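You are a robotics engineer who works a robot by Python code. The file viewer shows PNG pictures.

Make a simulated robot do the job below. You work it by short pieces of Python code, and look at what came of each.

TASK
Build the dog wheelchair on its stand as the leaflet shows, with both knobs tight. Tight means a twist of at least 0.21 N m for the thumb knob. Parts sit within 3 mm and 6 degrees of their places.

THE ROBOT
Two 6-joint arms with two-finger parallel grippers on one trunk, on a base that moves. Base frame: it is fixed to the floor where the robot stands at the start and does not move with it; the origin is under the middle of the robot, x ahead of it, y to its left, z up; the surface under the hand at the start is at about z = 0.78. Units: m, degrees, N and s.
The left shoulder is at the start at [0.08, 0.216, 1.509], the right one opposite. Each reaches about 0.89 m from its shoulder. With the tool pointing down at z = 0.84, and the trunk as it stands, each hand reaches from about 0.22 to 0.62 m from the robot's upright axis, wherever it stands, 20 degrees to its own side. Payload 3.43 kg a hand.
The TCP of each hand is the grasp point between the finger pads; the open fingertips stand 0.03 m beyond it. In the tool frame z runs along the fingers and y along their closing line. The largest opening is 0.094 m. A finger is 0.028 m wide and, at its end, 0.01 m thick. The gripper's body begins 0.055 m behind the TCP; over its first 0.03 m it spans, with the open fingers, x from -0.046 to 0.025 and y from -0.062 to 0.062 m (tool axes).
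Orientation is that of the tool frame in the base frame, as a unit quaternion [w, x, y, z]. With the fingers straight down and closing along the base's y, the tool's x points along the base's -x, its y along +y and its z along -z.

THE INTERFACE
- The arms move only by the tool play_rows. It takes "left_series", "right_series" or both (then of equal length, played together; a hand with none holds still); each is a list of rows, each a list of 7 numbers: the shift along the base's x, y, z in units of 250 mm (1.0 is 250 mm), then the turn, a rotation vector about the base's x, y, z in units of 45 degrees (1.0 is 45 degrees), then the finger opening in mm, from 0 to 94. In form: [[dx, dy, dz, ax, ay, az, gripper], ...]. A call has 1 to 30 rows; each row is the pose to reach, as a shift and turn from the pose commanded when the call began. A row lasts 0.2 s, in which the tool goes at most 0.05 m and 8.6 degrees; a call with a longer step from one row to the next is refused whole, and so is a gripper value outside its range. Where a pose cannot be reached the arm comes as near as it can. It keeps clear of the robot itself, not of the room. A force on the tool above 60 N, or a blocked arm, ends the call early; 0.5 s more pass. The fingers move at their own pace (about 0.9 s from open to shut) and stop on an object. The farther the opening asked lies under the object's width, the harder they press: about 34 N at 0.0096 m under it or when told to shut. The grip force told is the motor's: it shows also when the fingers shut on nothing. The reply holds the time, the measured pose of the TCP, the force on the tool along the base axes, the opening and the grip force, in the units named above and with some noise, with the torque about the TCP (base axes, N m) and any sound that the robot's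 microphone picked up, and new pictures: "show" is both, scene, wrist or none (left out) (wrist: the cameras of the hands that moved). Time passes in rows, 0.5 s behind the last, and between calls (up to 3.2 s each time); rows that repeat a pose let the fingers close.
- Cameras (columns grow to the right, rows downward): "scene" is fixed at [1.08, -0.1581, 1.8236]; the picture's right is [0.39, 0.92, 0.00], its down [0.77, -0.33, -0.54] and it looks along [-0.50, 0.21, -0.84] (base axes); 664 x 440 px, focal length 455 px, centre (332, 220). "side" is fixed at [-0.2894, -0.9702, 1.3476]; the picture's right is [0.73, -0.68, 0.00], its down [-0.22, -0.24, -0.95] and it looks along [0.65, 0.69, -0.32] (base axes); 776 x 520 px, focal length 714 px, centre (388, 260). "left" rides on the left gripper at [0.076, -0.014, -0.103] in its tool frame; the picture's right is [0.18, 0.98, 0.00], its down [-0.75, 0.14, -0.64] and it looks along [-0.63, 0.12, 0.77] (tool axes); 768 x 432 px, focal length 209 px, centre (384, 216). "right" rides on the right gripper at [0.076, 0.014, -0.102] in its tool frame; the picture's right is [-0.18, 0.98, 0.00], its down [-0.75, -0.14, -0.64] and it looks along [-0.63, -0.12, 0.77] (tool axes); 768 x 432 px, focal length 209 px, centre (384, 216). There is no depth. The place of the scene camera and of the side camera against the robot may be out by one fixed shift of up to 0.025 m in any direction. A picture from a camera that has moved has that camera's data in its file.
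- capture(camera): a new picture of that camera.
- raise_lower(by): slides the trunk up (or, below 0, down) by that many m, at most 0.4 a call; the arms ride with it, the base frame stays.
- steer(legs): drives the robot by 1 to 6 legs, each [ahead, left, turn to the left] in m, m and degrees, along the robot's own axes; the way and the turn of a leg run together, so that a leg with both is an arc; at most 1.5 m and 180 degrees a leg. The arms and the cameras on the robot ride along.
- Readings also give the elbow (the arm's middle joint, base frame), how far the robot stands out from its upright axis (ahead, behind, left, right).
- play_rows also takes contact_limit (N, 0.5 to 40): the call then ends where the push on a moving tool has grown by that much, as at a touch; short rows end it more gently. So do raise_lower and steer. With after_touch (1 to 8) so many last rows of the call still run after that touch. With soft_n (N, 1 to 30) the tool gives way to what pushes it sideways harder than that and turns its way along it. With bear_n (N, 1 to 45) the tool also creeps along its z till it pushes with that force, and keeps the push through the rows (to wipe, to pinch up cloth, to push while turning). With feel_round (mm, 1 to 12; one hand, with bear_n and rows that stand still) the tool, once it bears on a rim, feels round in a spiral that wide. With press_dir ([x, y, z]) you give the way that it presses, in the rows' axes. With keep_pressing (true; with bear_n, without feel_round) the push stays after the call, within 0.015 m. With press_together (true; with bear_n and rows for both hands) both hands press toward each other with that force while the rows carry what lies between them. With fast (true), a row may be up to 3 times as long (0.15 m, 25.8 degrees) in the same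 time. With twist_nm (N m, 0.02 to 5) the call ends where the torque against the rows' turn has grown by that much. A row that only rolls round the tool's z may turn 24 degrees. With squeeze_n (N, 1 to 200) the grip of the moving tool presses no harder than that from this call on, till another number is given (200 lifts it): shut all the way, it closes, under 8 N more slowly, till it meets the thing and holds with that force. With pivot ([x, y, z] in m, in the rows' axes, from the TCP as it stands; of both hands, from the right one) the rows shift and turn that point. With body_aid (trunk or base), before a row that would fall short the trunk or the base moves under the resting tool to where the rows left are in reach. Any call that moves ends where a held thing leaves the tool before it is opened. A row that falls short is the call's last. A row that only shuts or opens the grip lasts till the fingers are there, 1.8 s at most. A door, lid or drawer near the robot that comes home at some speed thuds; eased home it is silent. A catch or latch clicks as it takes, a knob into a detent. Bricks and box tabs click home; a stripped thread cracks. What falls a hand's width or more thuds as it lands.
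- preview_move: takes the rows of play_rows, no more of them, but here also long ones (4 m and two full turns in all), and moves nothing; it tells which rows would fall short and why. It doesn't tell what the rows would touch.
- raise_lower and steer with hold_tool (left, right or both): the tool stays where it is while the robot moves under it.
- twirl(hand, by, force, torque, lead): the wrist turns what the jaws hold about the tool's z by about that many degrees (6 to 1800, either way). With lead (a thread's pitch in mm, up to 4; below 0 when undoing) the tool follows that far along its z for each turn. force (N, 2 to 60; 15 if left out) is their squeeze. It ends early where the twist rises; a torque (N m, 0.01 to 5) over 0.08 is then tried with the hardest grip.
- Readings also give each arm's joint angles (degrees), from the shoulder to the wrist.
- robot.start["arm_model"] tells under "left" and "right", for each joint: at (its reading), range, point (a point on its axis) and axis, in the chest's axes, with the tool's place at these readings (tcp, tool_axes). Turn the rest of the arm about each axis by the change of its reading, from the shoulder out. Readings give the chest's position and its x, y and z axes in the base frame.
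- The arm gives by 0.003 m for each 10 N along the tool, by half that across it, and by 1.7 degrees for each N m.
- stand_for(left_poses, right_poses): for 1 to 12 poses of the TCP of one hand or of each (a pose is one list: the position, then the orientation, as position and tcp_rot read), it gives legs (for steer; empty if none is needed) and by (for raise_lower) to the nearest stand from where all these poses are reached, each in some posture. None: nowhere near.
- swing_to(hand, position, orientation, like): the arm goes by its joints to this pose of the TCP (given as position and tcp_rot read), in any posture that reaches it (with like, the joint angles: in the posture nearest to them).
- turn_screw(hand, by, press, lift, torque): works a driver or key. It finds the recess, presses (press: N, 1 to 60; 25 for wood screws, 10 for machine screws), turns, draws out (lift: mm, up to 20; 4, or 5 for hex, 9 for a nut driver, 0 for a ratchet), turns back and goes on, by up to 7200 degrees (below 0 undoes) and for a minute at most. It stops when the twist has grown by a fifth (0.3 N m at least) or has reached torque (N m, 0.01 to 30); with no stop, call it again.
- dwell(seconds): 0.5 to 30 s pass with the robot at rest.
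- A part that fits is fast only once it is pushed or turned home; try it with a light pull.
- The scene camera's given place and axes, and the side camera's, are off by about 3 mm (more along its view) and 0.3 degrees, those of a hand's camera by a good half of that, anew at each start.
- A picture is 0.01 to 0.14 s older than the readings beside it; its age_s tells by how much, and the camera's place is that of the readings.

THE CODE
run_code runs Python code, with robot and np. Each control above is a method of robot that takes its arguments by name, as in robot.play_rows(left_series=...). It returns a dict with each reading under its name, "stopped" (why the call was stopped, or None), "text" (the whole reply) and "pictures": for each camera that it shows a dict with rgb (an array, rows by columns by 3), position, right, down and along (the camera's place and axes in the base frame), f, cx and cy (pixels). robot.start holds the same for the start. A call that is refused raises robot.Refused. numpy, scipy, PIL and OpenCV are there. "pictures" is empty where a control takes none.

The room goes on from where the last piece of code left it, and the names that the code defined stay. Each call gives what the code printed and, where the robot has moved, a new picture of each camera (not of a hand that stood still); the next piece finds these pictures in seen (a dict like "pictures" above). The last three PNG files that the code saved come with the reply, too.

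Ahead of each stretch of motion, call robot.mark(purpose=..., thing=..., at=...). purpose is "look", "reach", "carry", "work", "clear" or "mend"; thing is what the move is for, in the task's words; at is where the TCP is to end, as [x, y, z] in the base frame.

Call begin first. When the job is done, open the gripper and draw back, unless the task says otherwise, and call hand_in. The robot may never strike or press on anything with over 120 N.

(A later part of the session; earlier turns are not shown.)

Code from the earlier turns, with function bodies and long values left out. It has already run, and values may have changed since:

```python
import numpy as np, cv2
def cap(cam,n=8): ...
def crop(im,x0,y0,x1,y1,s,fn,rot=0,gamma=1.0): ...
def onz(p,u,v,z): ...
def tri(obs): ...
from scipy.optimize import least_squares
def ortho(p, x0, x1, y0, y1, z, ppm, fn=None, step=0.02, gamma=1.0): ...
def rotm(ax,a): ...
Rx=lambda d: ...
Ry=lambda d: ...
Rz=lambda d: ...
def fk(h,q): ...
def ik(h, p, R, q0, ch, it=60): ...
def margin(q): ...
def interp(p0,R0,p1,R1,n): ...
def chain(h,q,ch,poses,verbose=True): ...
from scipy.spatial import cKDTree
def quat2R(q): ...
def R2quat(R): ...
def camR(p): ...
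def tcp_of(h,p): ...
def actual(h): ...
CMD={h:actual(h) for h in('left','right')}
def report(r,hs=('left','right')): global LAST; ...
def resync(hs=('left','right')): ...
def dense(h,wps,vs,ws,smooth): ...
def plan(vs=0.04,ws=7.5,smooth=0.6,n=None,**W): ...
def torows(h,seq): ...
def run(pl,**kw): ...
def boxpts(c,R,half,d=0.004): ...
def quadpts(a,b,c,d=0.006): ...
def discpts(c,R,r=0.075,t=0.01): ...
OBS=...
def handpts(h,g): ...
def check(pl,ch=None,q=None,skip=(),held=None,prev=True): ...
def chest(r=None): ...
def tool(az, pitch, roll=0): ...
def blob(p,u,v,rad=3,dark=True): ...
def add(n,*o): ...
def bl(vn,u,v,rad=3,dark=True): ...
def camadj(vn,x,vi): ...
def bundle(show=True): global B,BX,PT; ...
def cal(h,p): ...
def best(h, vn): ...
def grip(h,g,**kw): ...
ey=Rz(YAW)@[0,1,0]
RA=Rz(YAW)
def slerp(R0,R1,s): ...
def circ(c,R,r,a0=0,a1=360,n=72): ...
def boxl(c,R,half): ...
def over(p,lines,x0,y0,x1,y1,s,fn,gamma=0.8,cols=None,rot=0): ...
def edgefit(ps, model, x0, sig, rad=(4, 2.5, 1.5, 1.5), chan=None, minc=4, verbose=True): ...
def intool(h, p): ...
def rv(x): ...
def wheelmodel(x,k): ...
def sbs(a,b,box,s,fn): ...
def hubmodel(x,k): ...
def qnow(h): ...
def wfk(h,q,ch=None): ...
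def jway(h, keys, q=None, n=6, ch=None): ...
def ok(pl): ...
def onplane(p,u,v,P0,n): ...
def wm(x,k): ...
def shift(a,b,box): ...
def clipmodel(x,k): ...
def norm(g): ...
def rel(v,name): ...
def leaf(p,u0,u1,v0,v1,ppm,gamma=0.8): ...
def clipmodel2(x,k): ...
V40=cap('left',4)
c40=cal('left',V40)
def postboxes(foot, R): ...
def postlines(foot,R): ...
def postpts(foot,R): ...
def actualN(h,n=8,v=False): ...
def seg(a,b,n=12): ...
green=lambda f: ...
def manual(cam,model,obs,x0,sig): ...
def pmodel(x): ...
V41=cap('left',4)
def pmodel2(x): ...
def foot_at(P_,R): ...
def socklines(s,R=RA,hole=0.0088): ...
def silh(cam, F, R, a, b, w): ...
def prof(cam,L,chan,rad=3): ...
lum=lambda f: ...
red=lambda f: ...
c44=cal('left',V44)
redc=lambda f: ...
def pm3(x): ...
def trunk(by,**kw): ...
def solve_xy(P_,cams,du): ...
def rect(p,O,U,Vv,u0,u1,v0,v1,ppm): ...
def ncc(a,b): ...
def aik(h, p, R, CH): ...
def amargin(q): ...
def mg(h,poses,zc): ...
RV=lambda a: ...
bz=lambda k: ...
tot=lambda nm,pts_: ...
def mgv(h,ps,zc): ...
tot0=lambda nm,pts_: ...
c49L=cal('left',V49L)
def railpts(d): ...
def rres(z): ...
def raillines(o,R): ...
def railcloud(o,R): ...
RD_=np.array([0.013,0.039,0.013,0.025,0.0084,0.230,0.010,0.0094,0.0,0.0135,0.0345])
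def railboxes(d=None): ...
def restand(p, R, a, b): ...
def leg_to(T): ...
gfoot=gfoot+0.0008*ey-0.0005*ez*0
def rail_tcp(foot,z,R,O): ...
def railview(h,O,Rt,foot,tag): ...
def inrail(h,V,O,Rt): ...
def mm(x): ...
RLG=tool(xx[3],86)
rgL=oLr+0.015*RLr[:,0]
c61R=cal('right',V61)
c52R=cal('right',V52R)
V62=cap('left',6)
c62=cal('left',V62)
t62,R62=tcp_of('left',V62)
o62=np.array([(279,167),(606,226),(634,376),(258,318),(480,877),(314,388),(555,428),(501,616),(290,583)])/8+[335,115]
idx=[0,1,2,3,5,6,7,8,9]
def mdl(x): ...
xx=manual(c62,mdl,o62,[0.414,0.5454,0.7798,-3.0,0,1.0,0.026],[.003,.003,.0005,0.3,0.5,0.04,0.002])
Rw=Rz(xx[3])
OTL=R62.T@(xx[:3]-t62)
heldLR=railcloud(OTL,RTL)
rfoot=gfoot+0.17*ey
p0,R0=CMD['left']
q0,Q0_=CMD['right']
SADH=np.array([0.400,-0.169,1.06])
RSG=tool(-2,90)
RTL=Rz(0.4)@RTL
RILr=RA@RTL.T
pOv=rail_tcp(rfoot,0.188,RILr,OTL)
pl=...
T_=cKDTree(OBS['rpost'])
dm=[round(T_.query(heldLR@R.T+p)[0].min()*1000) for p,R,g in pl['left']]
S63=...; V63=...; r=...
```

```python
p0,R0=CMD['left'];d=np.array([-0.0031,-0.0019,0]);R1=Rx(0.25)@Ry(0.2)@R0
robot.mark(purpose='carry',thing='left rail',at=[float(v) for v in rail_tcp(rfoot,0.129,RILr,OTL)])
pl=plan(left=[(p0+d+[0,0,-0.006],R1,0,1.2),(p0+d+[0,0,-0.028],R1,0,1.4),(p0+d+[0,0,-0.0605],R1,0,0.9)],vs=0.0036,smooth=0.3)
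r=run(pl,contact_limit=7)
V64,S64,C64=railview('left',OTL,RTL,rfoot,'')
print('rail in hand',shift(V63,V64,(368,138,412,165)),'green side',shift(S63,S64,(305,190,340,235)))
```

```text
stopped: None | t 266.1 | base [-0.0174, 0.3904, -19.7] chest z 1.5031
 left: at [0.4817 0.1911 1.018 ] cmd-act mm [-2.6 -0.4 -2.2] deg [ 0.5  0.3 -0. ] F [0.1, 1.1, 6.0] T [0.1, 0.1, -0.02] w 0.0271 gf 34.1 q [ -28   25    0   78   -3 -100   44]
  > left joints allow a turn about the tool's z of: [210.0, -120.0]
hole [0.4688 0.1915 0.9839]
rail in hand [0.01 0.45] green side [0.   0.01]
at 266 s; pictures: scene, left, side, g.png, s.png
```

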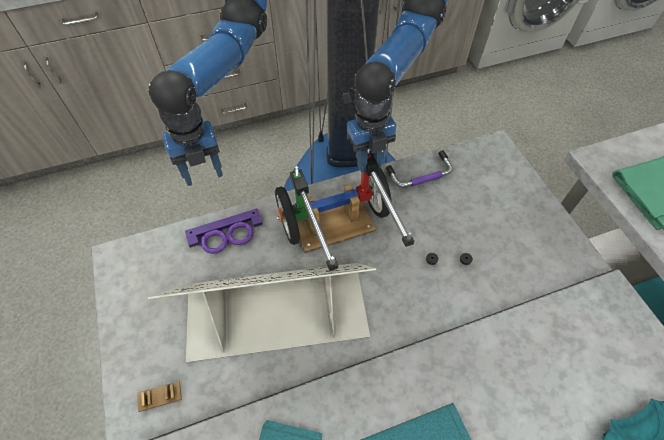

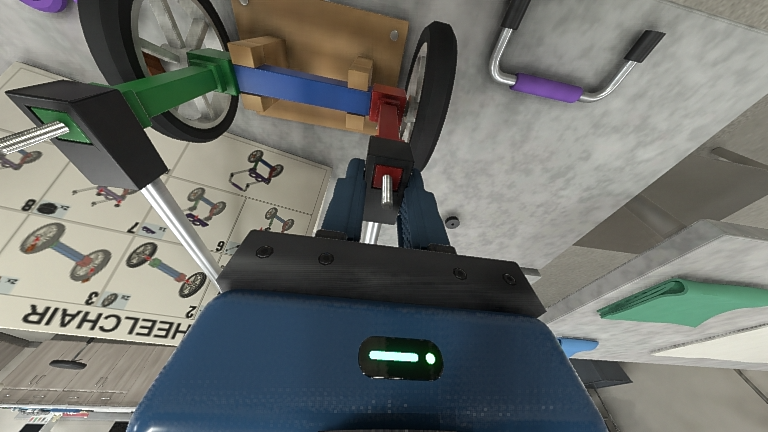

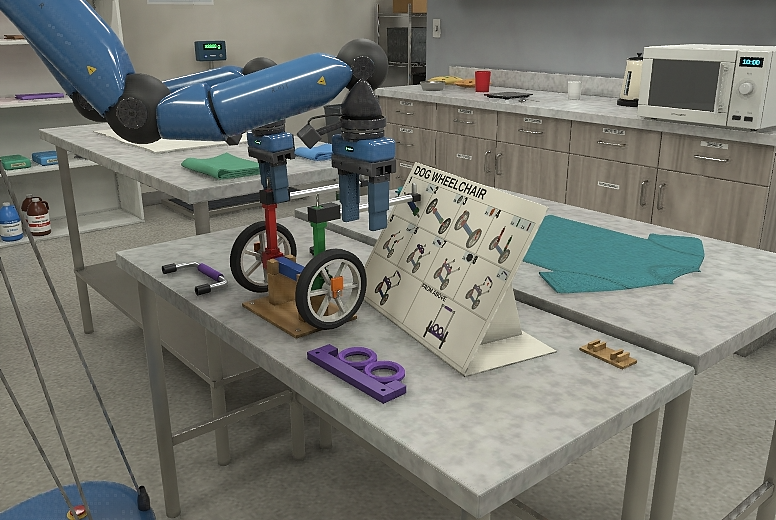

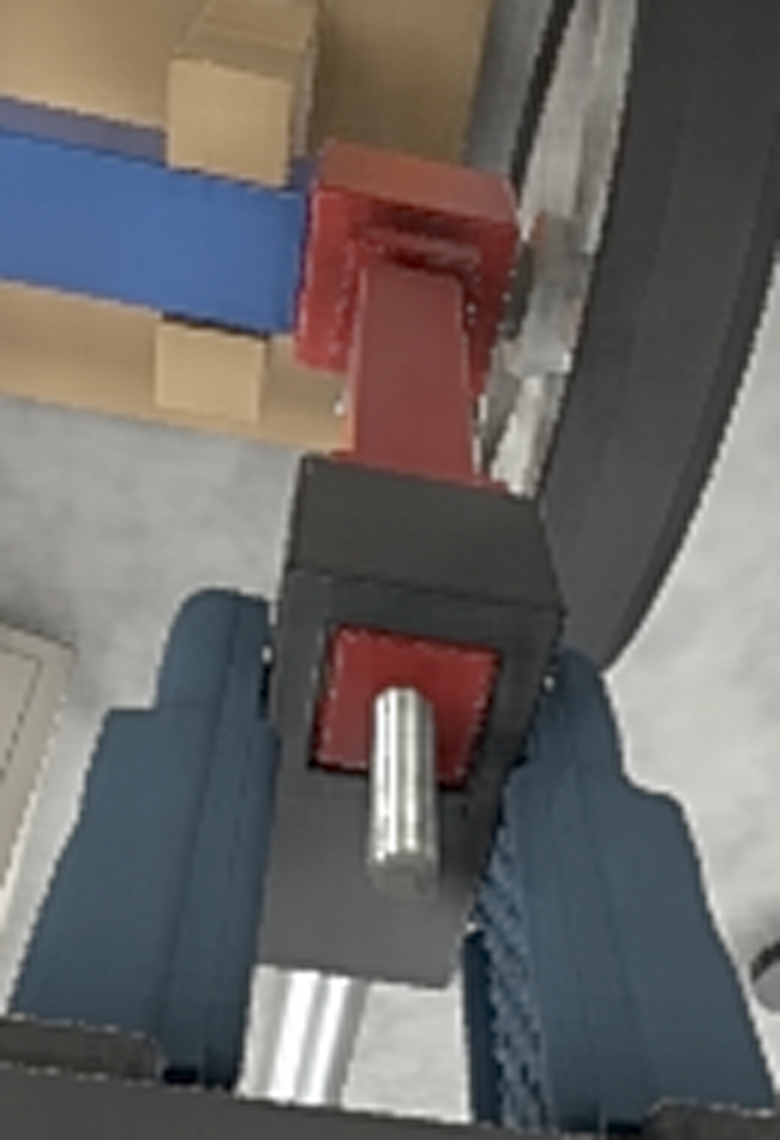

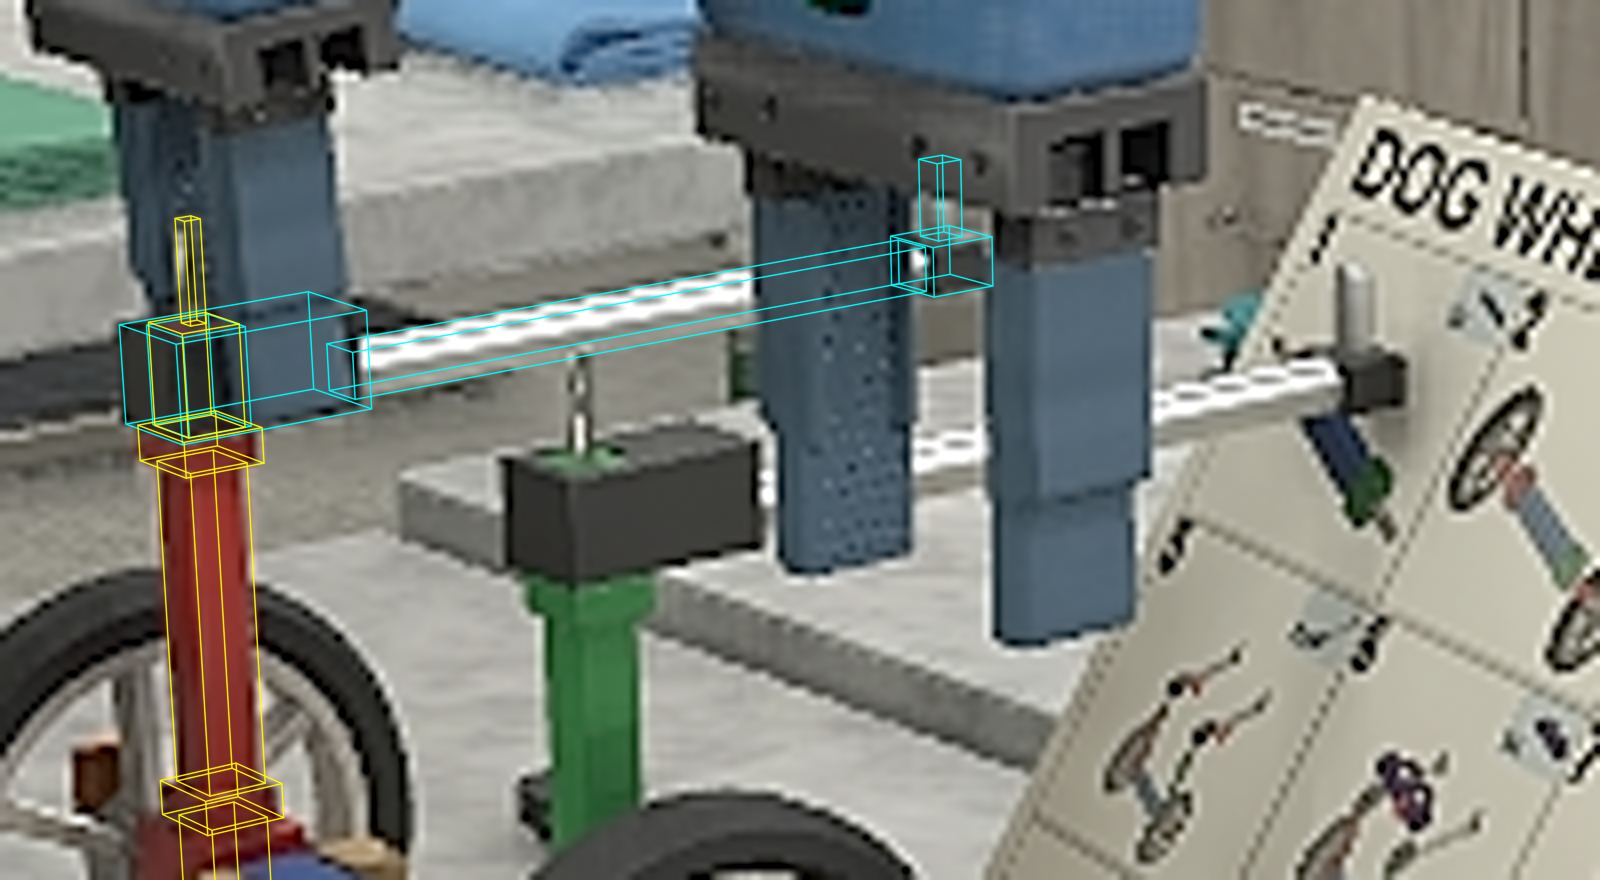

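```python
robot.mark(purpose='clear',thing='left rail',at=[float(v) for v in CMD['left'][0]+[0,0,0.06]])
r=grip('left',46)
V65,S65,C65=railview('left',OTL,RTL,rfoot,'')
print('green side',shift(S64,S65,(305,190,340,235)),'tip L',shift(C64,C65,(398,230,416,248)),'tip R',shift(S64,S65,(404,182,423,203)),'leaflet',shift(S64,S65,(430,170,480,230)))
sbs(C64,C65,(270,130,440,285),5,'c.png')
```

```text
stopped: None | t 267.8 | base [-0.0174, 0.3903, -19.7] chest z 1.5024
 left: at [0.482  0.1909 1.0176] cmd-act mm [-3.  -0.2 -1.7] deg [ 0.5  0.2 -0. ] F [0.8, 0.6, -0.3] T [-0.02, 0.01, 0.03] w 0.0464 gf 0.0 q [ -28   25    0   78   -3 -100   44]
  > left joints allow a turn about the tool's z of: [210.0, -120.0]
hole [0.4691 0.1913 0.9835]
green side [0.01 0.01] tip L [-0.25  1.49] tip R [-0.02 -0.02] leaflet [0. 0.]
at 268 s; pictures: scene, left, side, g.png, s.png, c.png
```

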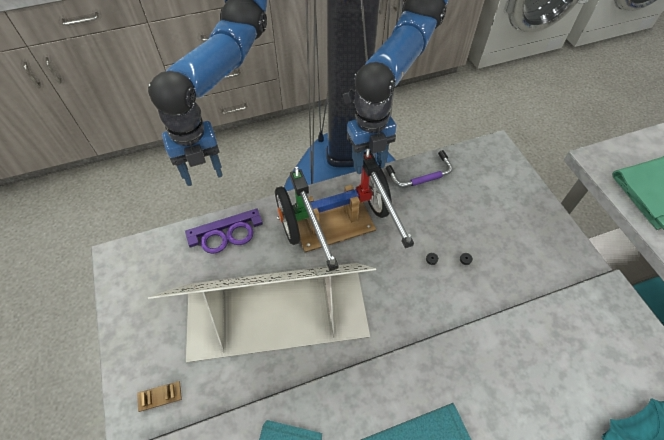

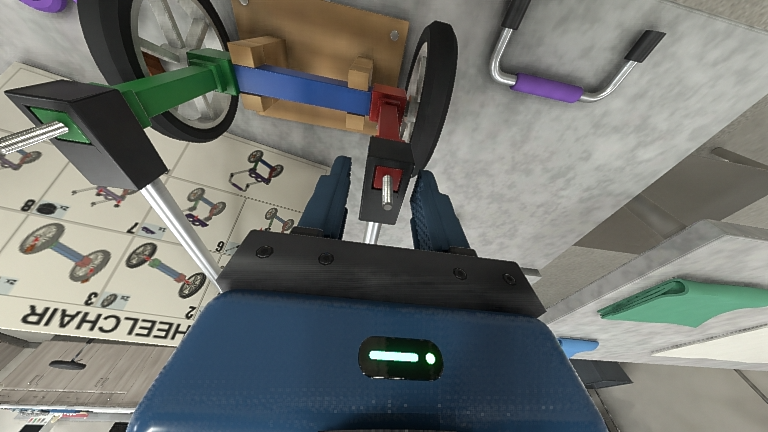

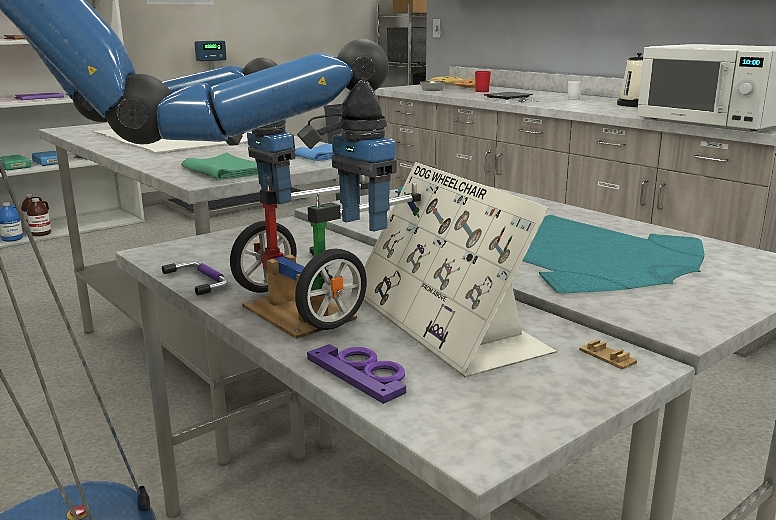

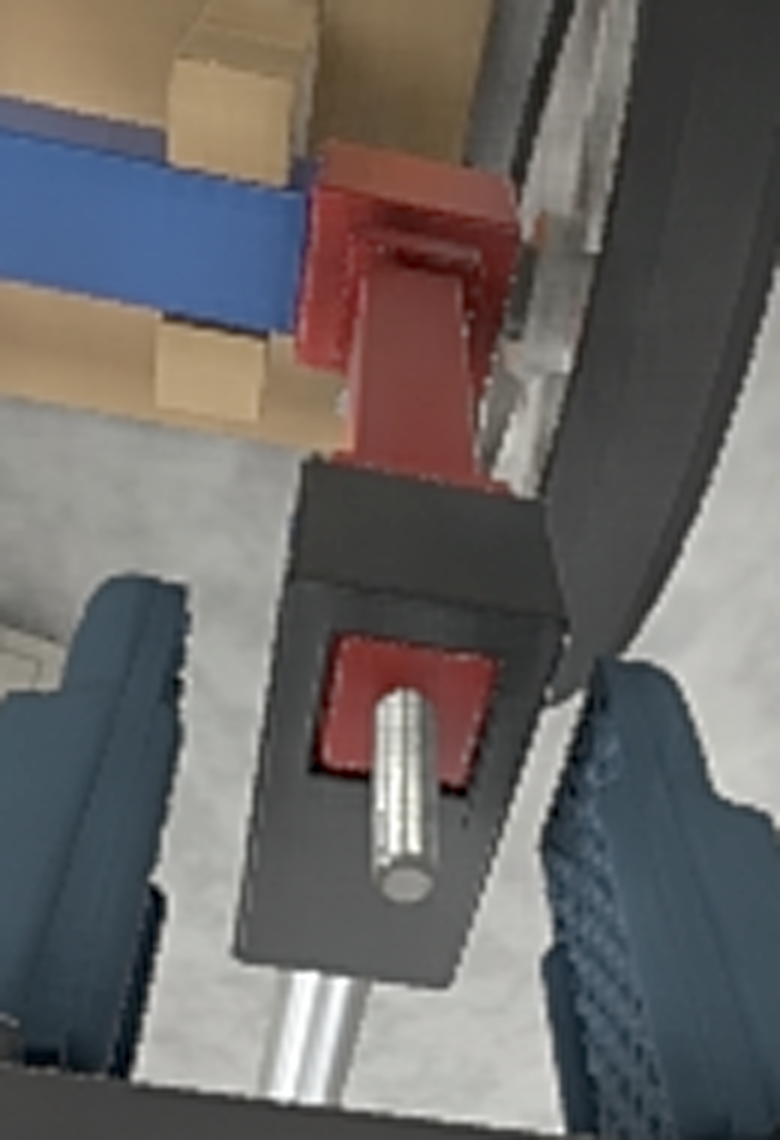

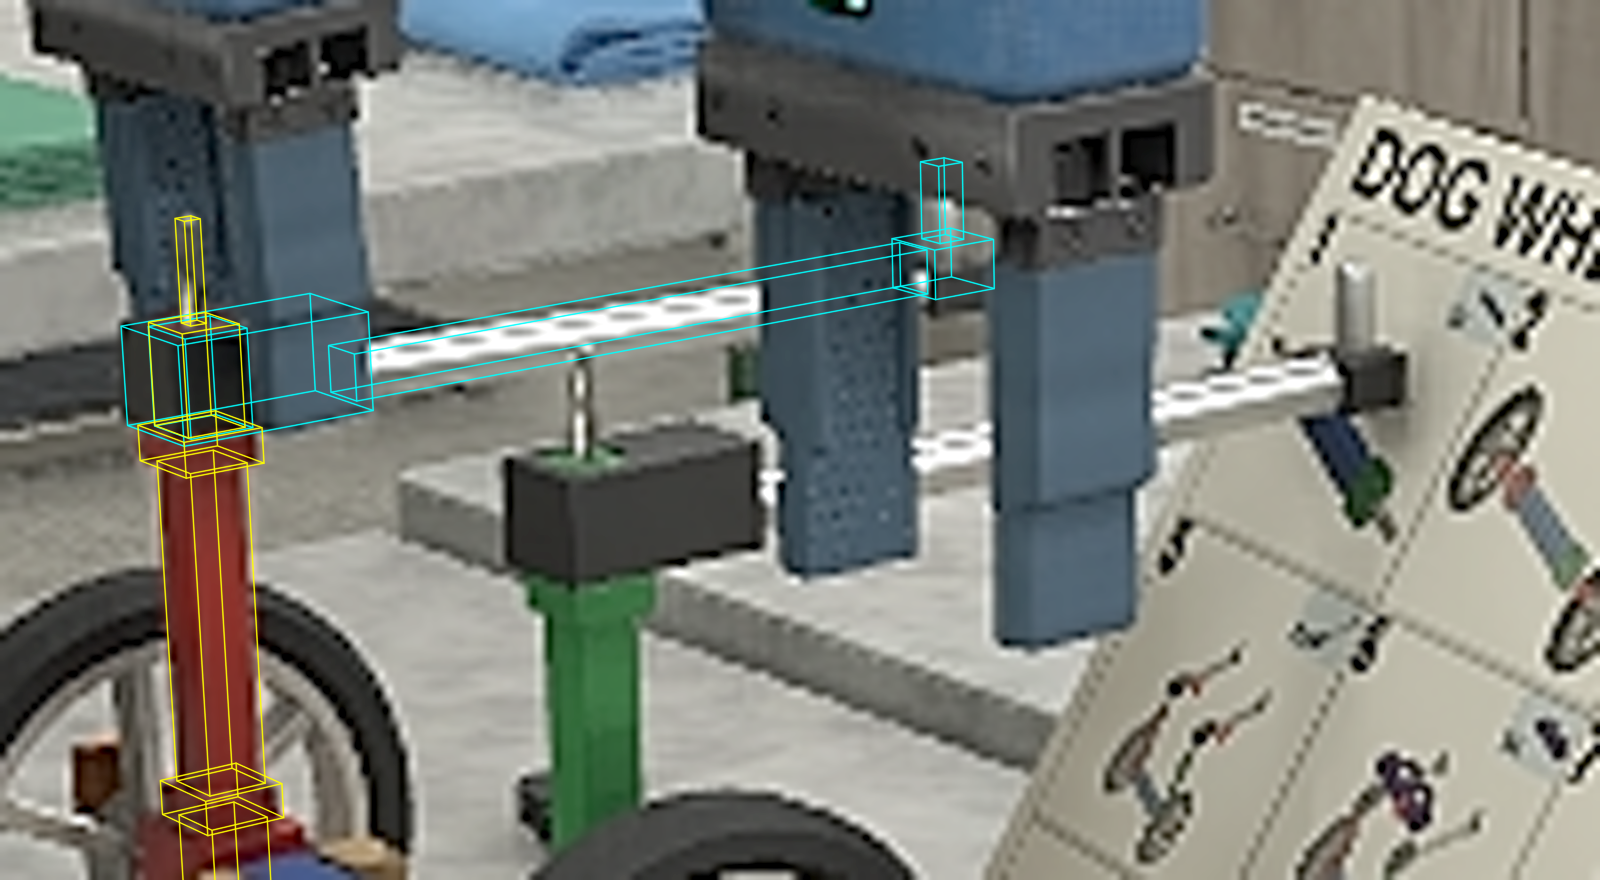

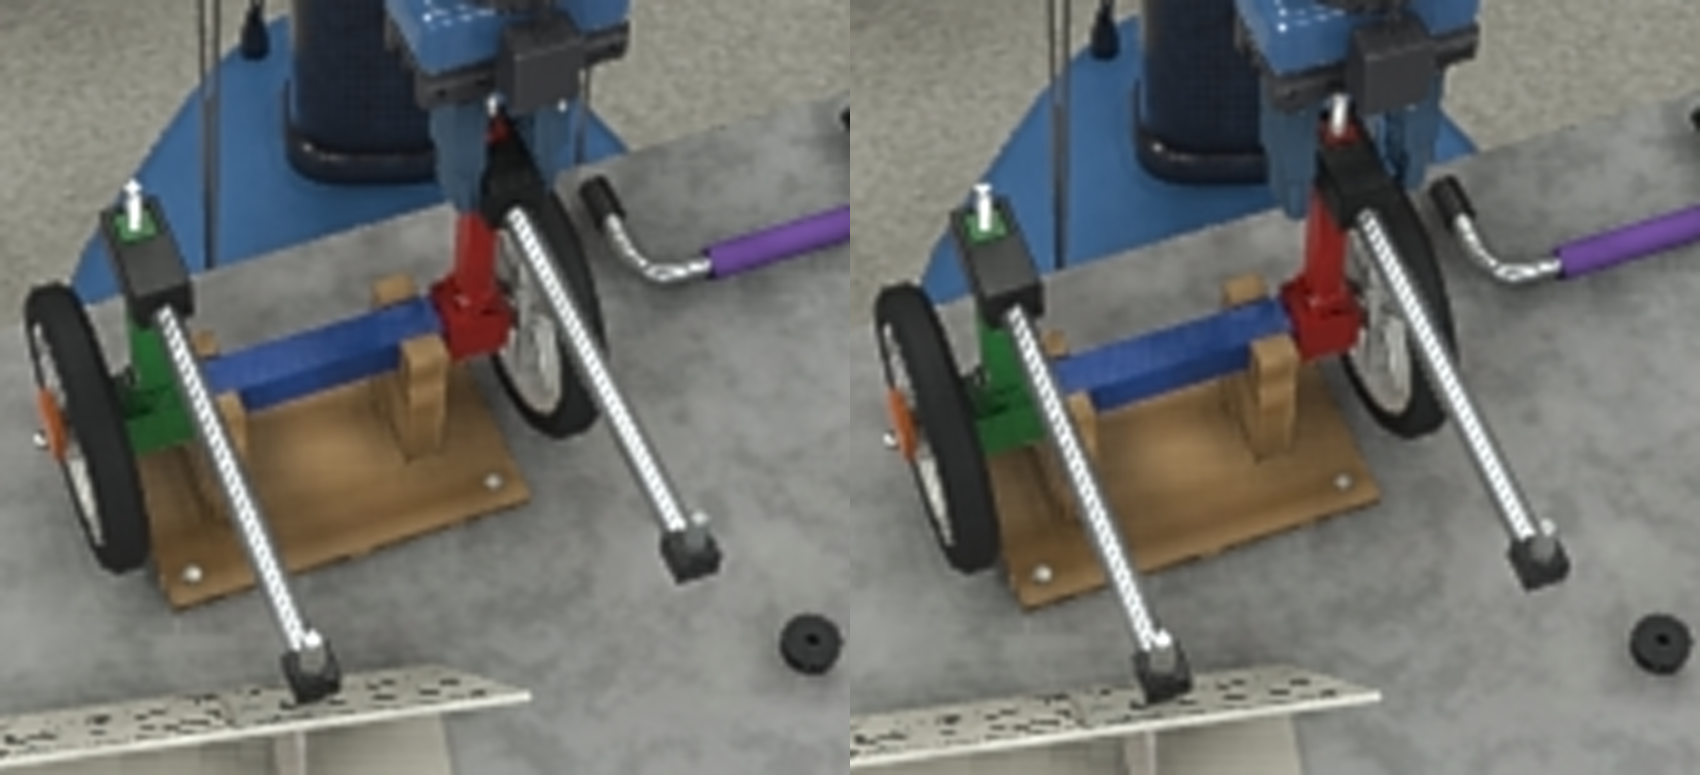

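```python
OBS['railL']=railcloud(rfoot+[0,0,0.129],RA@Ry(1.2));OBS['rpost']=postpts(rfoot,RA)
resync()
p0,R0=CMD['left'];DZ=0.205
KH=np.array([0.668,0.305,0.862+DZ]);RKG=tool(-60,90)
pl=plan(left=[(p0+[0.02,0,0.04],R0,46,0.6),(p0+[0.07,0.015,0.052],tool(-15,87),48),(KH,RKG,50,0.8)])
check(pl,prev=False)
ch=chest();ch[2]-=DZ
check({'left':[(KH-[0,0,DZ],RKG,50),(np.array([0.676,0.292,0.815]),RKG,50)],'right':[(CMD['right'][0]-[0,0,DZ],CMD['right'][1],56)]},ch=ch,q={'left':np.array([-7,50,40,0,-90,-30.]),'right':qnow('right')},prev=False)
if ok(pl):
    robot.mark(purpose='reach',thing='thumb knob',at=[0.676,0.292,0.815])
    r=run(pl)
    if not r['stopped']:
        robot.mark(purpose='reach',thing='saddle',at=[0.405,-0.169,0.81])
        r=trunk(-DZ)
        V66L=cap('left',8);V66R=cap('right',8);S66=cap('side',8);C66=cap('scene',8)
        crop(V66L,330,90,450,230,9,'l.png',gamma=0.6);crop(V66R,200,30,560,240,4,'r.png')
```

```text
left 13 rows; margin 11 (row 2, joint 4) err 0.0000 end q [ -6  44  53   0 -97 -34] near(mm,row): {('hand', 'rpost'): (14, 0), ('hand', 'railL'): (8, 0)}
left 2 rows; margin 18 (row 0, joint 4) err 0.0000 end q [ -7  50  34   0 -84 -33] near(mm,row): {('hand', 'knobs'): (5, 1), ('hand', 'table'): (7, 1)}
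right 1 rows; margin 8 (row 0, joint 4) err 0.0000 end q [  19   30   77    0 -107  -37] near(mm,row): {('hand', 'saddle'): (32, 0)}
every row is in reach
stopped: None | t 270.7 | base [-0.0174, 0.3904, -19.7] chest z 1.5024
 left: at [0.6682 0.3071 1.0644] cmd-act mm [-0.2 -2.1  2.6] deg [-0.1  0.  -0.3] F [-0.4, -0.7, -0.4] T [0.01, 0.0, 0.0] w 0.0494 gf 0.0 q [ -6  44   0  53   0 -97 -34]
  > left joints allow a turn about the tool's z of: [130.0, -200.0]
stopped: None | t 273.7 | base [-0.0174, 0.3904, -19.7] chest z 1.2988
 left: at [0.6672 0.3065 0.8624] cmd-act mm [ 0.8 -1.5  1. ] deg [-0.2  0.1 -0.3] F [-0.1, 0.5, 1.0] T [0.03, 0.0, 0.0] w 0.0494 gf 0.0 q [ -6  44   0  53   0 -97 -34]
 right: at [ 0.3997 -0.1682  0.8564] cmd-act mm [-1.  -0.3  0.2] deg [-0.   0.   0.1] F [0.5, -0.4, -0.3] T [-0.01, 0.02, 0.01] w 0.0552 gf 0.1 q [  19   30    0   76    0 -107  -36]
at 274 s; pictures: scene, right, left, side, l.png, r.png
```

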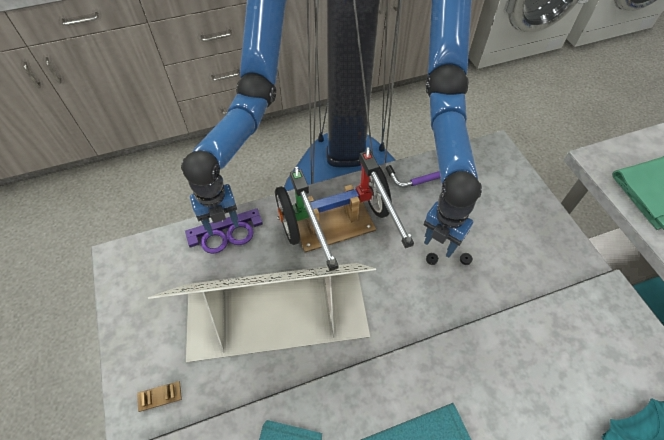

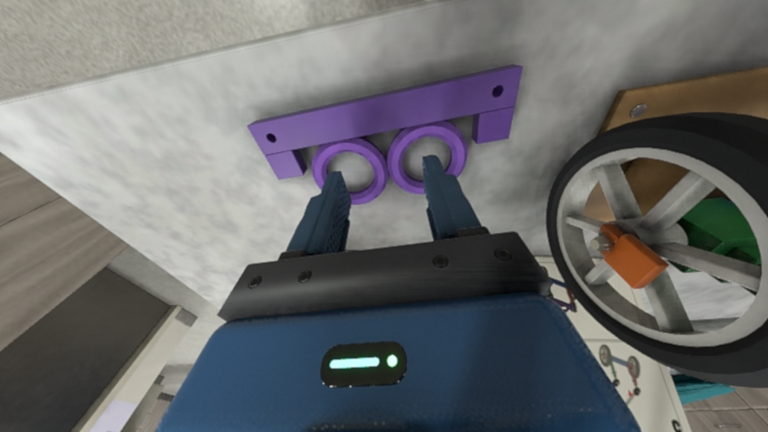

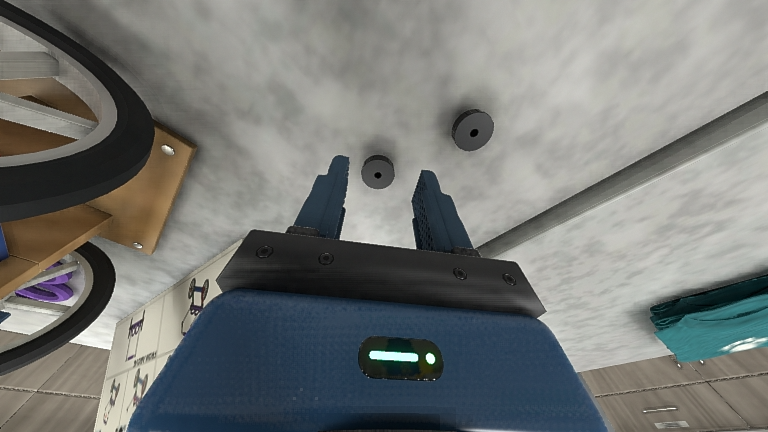

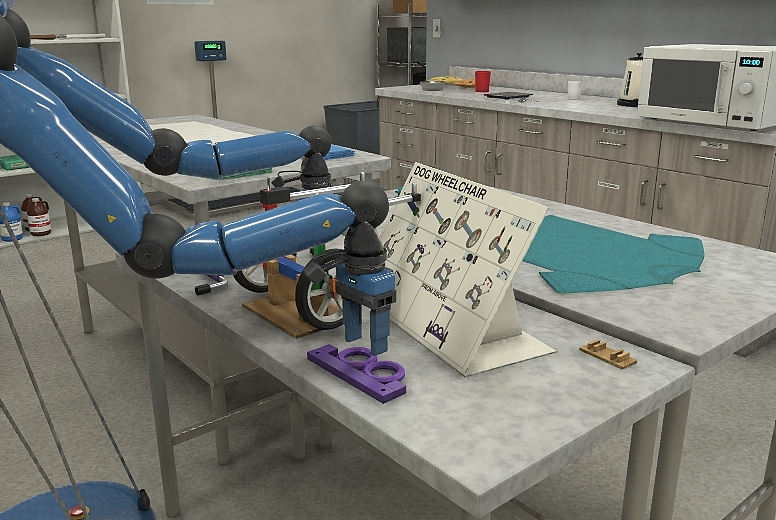

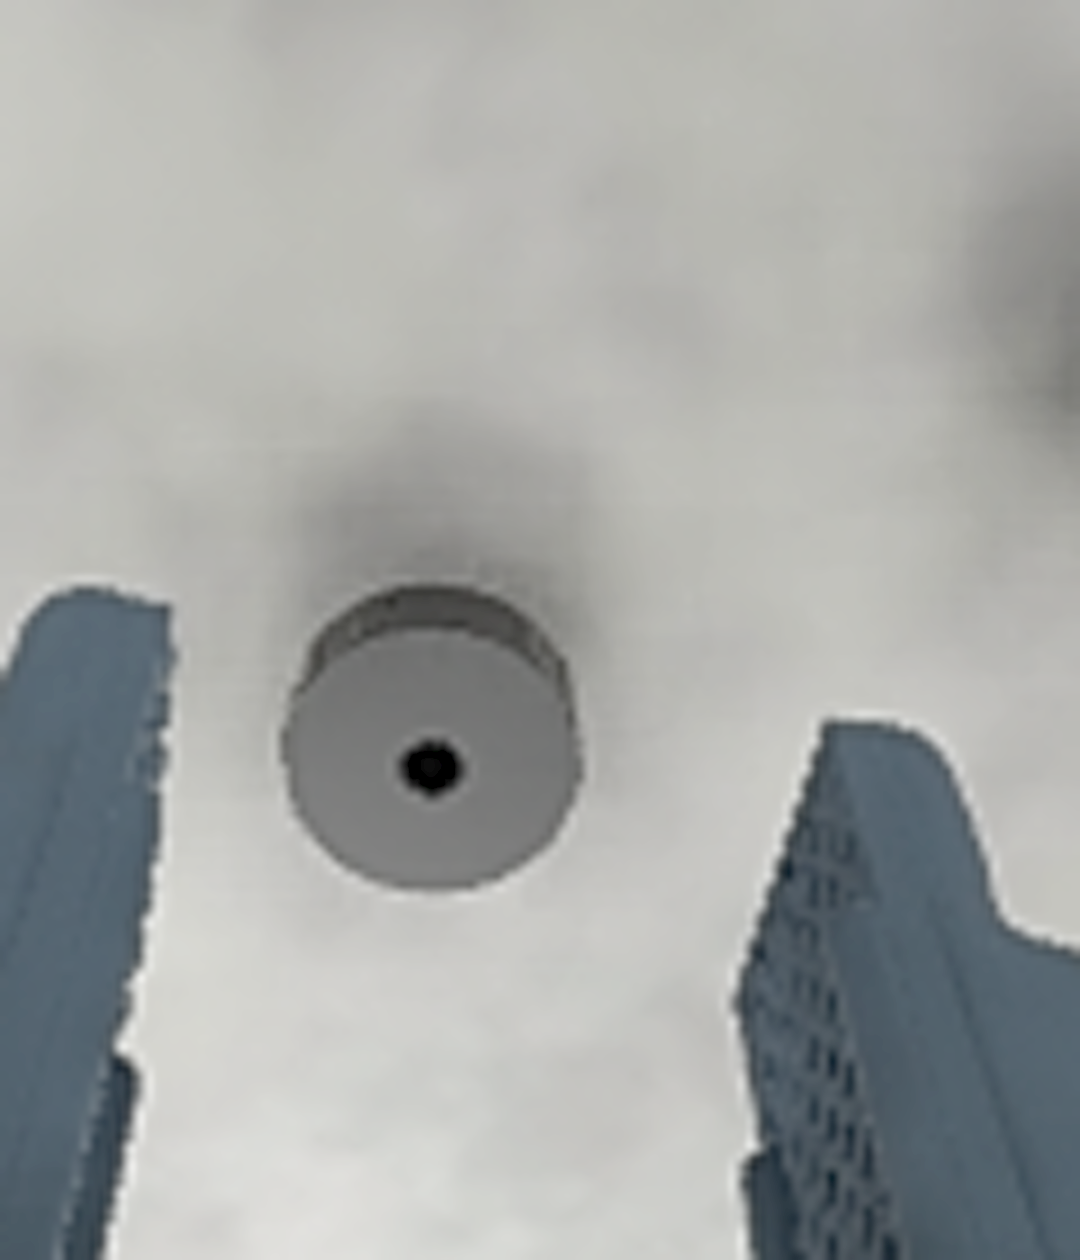

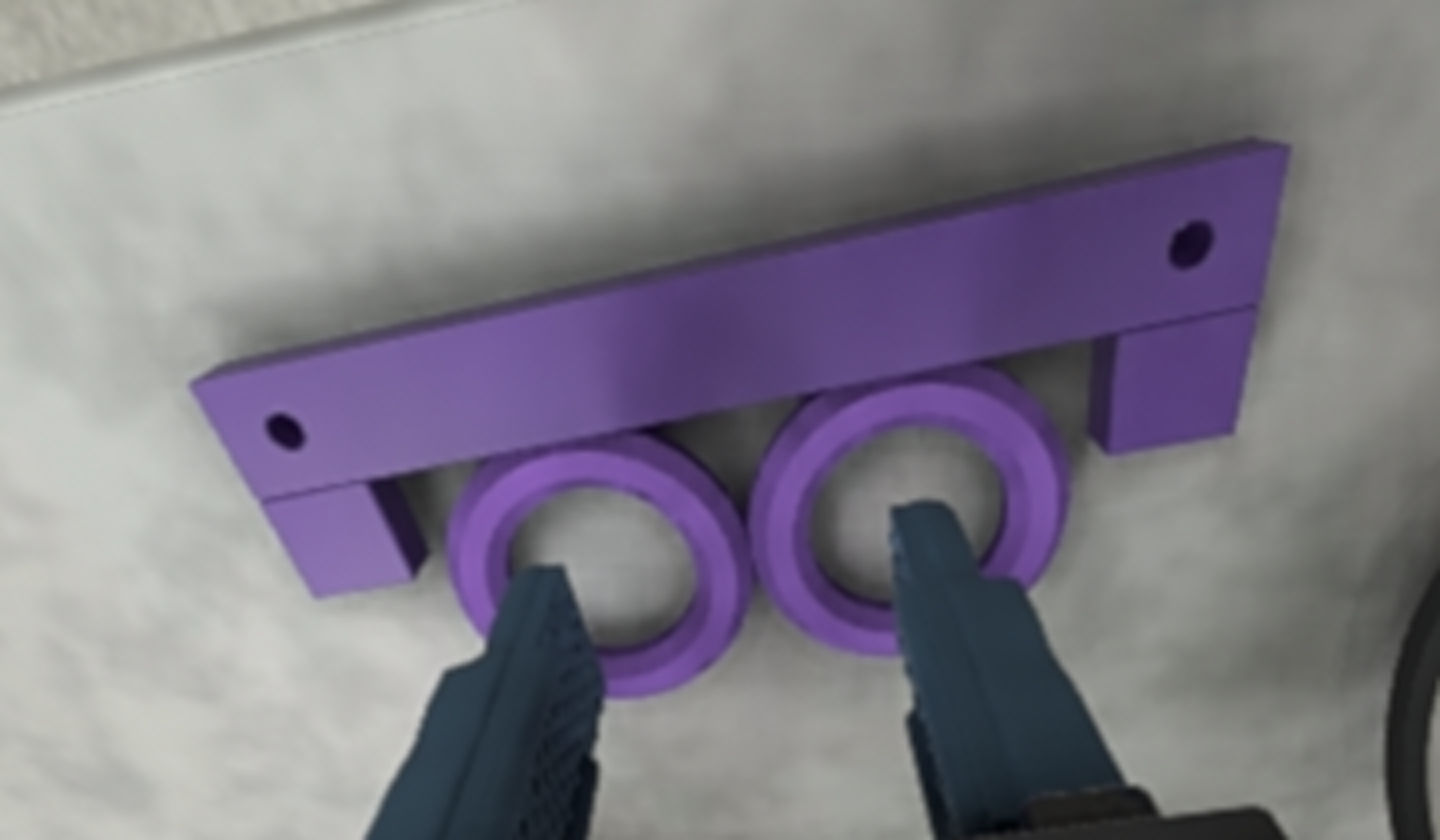

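```python
cR=cal('right',V66R);cL=cal('left',V66L)
P4=lambda u,v:(200+u/4,30+v/4)
hR_,e1=tri([(cR,*P4(286,431)),(c61R,60+229/7,122/7),(c52R,305+251/11,25+729/11)]);print('holeR',hR_,e1)
hL_,e2=tri([(cR,*P4(1190,244)),(c52R,305+1292/11,25+319/11)]);print('holeL',hL_,e2)
for z in(0.7925,0.7935):
    a,b=onz(cR,*P4(286,431),z),onz(cR,*P4(1190,244),z);print(z,a,b,np.linalg.norm(a-b))
# ring inner edges
for nm,pp in(('R',[(510,562),(600,486),(697,572),(612,648),(535,505),(672,510),(675,625)]),('L',[(812,518),(915,426),(1002,502),(885,603),(840,457),(975,447),(835,580)])):
    Q=np.array([onz(cR,*P4(*p),0.7865) for p in pp]);s=least_squares(lambda x:np.hypot(*(Q[:,:2]-x[:2]).T)-x[2],[*Q[:,:2].mean(0),0.02]);print(nm,s.x,np.round(s.fun*1000,1))
k1,e=tri([(cL,330+432/9,90+768/9),(c40,247/2,305/2),(c49L,192.5,166),(c44,250+1095/5,1055/5)][:3]);print('knob1',k1,e)
print([onz(cL,330+u/9,90+v/9,k1[2]) for u,v in[(432,768),(282,755),(584,765),(432,628),(432,890)]])
crop(V40,90,125,250,200,10,'g.png',gamma=0.6)
crop(V41,40,140,230,220,8,'g2.png',gamma=0.6)
```

```text
holeR [ 0.3618 -0.2519  0.7918] [array([-1.41, -0.54]), array([ 0.69, -0.54]), array([0.25, 0.52])]
holeL [ 0.3655 -0.0821  0.7956] [array([-0.58, -0.96]), array([0.27, 0.43])]
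0.7925 [ 0.3623 -0.2507  0.7925] [ 0.367  -0.0803  0.7925] 0.17047061607653438
0.7935 [ 0.362  -0.2501  0.7935] [ 0.3667 -0.0807  0.7935] 0.16944625023634396
R [ 0.4082 -0.2005  0.0211] [ 0.5 -0.8 -0.  -0.2 -0.1  0.8 -0.1]
L [ 0.4106 -0.1322  0.0207] [-0.1 -0.1  0.2  0.1  0.3 -0.2 -0.2]
knob1 [0.675  0.2911 0.796 ] [array([0.63, 0.12]), array([0.35, 0.75]), array([-0.19, -1.09])]
[array([0.6745, 0.2908, 0.796 ]), array([0.6621, 0.282 , 0.796 ]), array([0.686 , 0.3011, 0.796 ]), array([0.6648, 0.3024, 0.796 ]), array([0.6838, 0.2796, 0.796 ])]
at 274 s; pictures: g.png, g2.png
```

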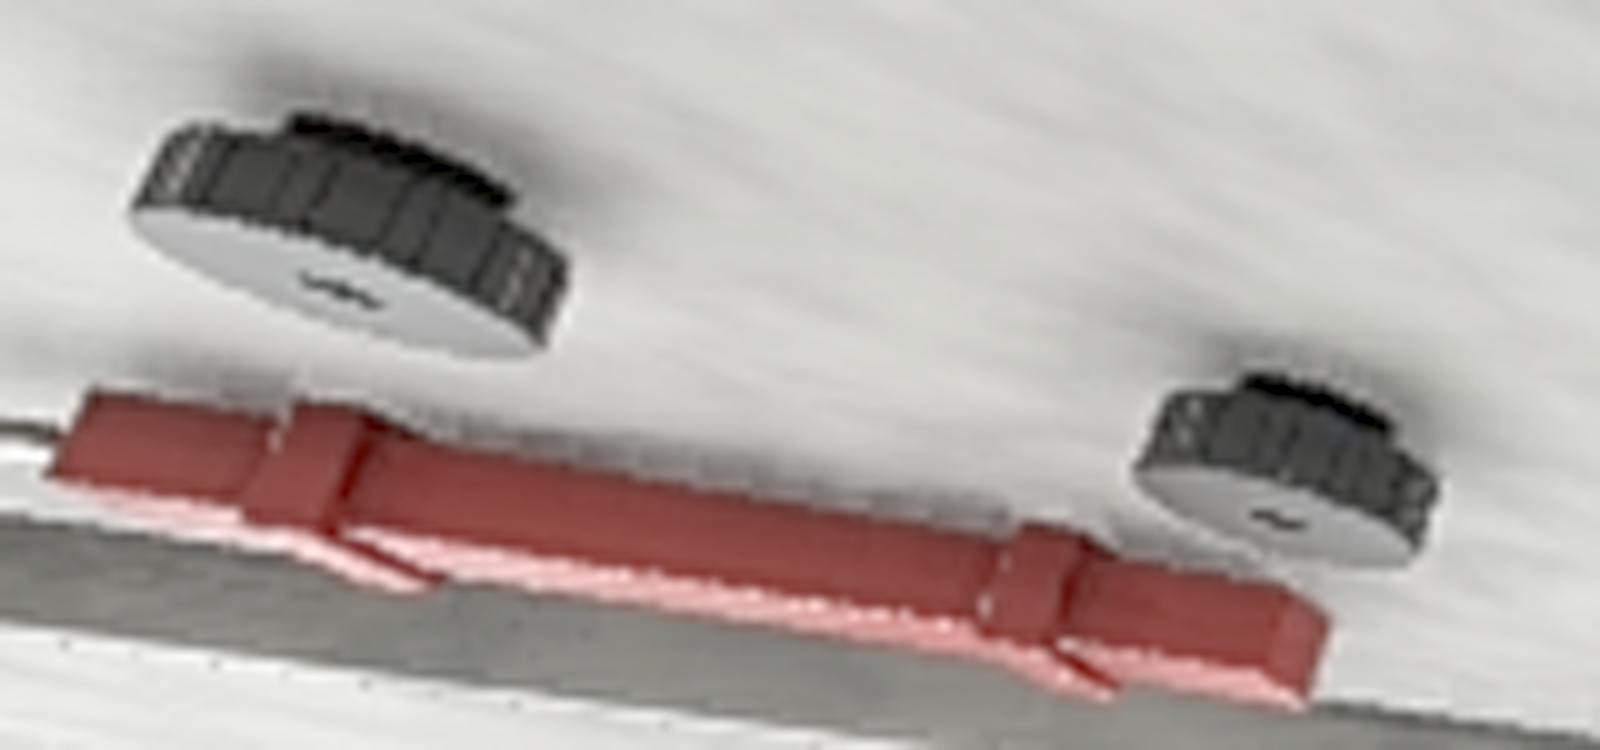

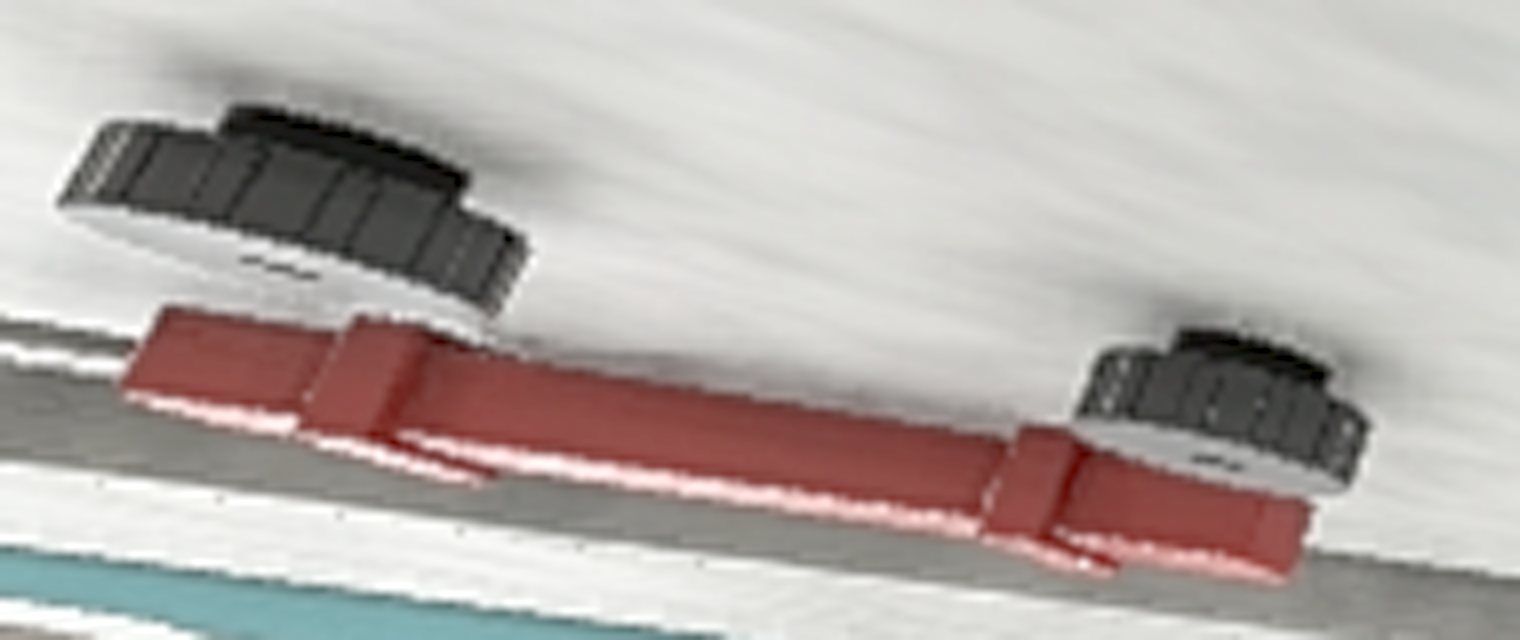

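```python
resync()
sg_=np.array([0.4094,-0.1664,0.8108]);RSG=tool(-1.7,90)
kg=np.array([0.6745,0.2908,0.8135])
robot.mark(purpose='reach',thing='saddle and thumb knob',at=[float(v) for v in sg_])
pl=plan(left=[(kg+[0,0,0.022],RKG,46),(kg,RKG,44)],right=[(sg_+[0,0,0.022],RSG,56),(sg_,RSG,56)],vs=0.012,smooth=0.4)
r=run(pl,contact_limit=5)
V67L=cap('left',8);V67R=cap('right',8)
tL=intool('left',V67L);tR=intool('right',V67R)
t,R=tcp_of('left',V67L);zk=(R.T@(np.array([*t[:2],0.7958])-t))[2];print('knob top in tool z',zk)
over(tL,[circ([0,0,zk],np.eye(3),0.0152),np.array([0,0,zk])],330,130,450,240,10,'l.png',gamma=0.6)
crop(V67R,180,30,600,240,4,'r.png')
```

```text
stopped: None | t 276.3 | base [-0.0174, 0.3904, -19.7] chest z 1.2988
 left: at [0.6744 0.2921 0.8118] cmd-act mm [ 0.1 -1.3  1.7] deg [-0.2 -0.   0.2] F [-0.6, 0.2, 0.2] T [0.03, -0.02, 0.0] w 0.0442 gf 0.0 q [ -7  50   0  33   0 -83 -33]
 right: at [ 0.4085 -0.1668  0.8098] cmd-act mm [0.9 0.4 1. ] deg [0.  0.3 0.3] F [-1.2, 0.8, 3.2] T [0.02, 0.03, 0.03] w 0.0552 gf 0.0 q [ 18  31   0  68   0 -98 -36]
  > left joints allow a turn about the tool's z of: [130.0, -200.0]
  > right joints allow a turn about the tool's z of: [200.0, -130.0]
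knob top in tool z 0.01602073680272295
at 276 s; pictures: scene, right, left, side, l.png, r.png
```

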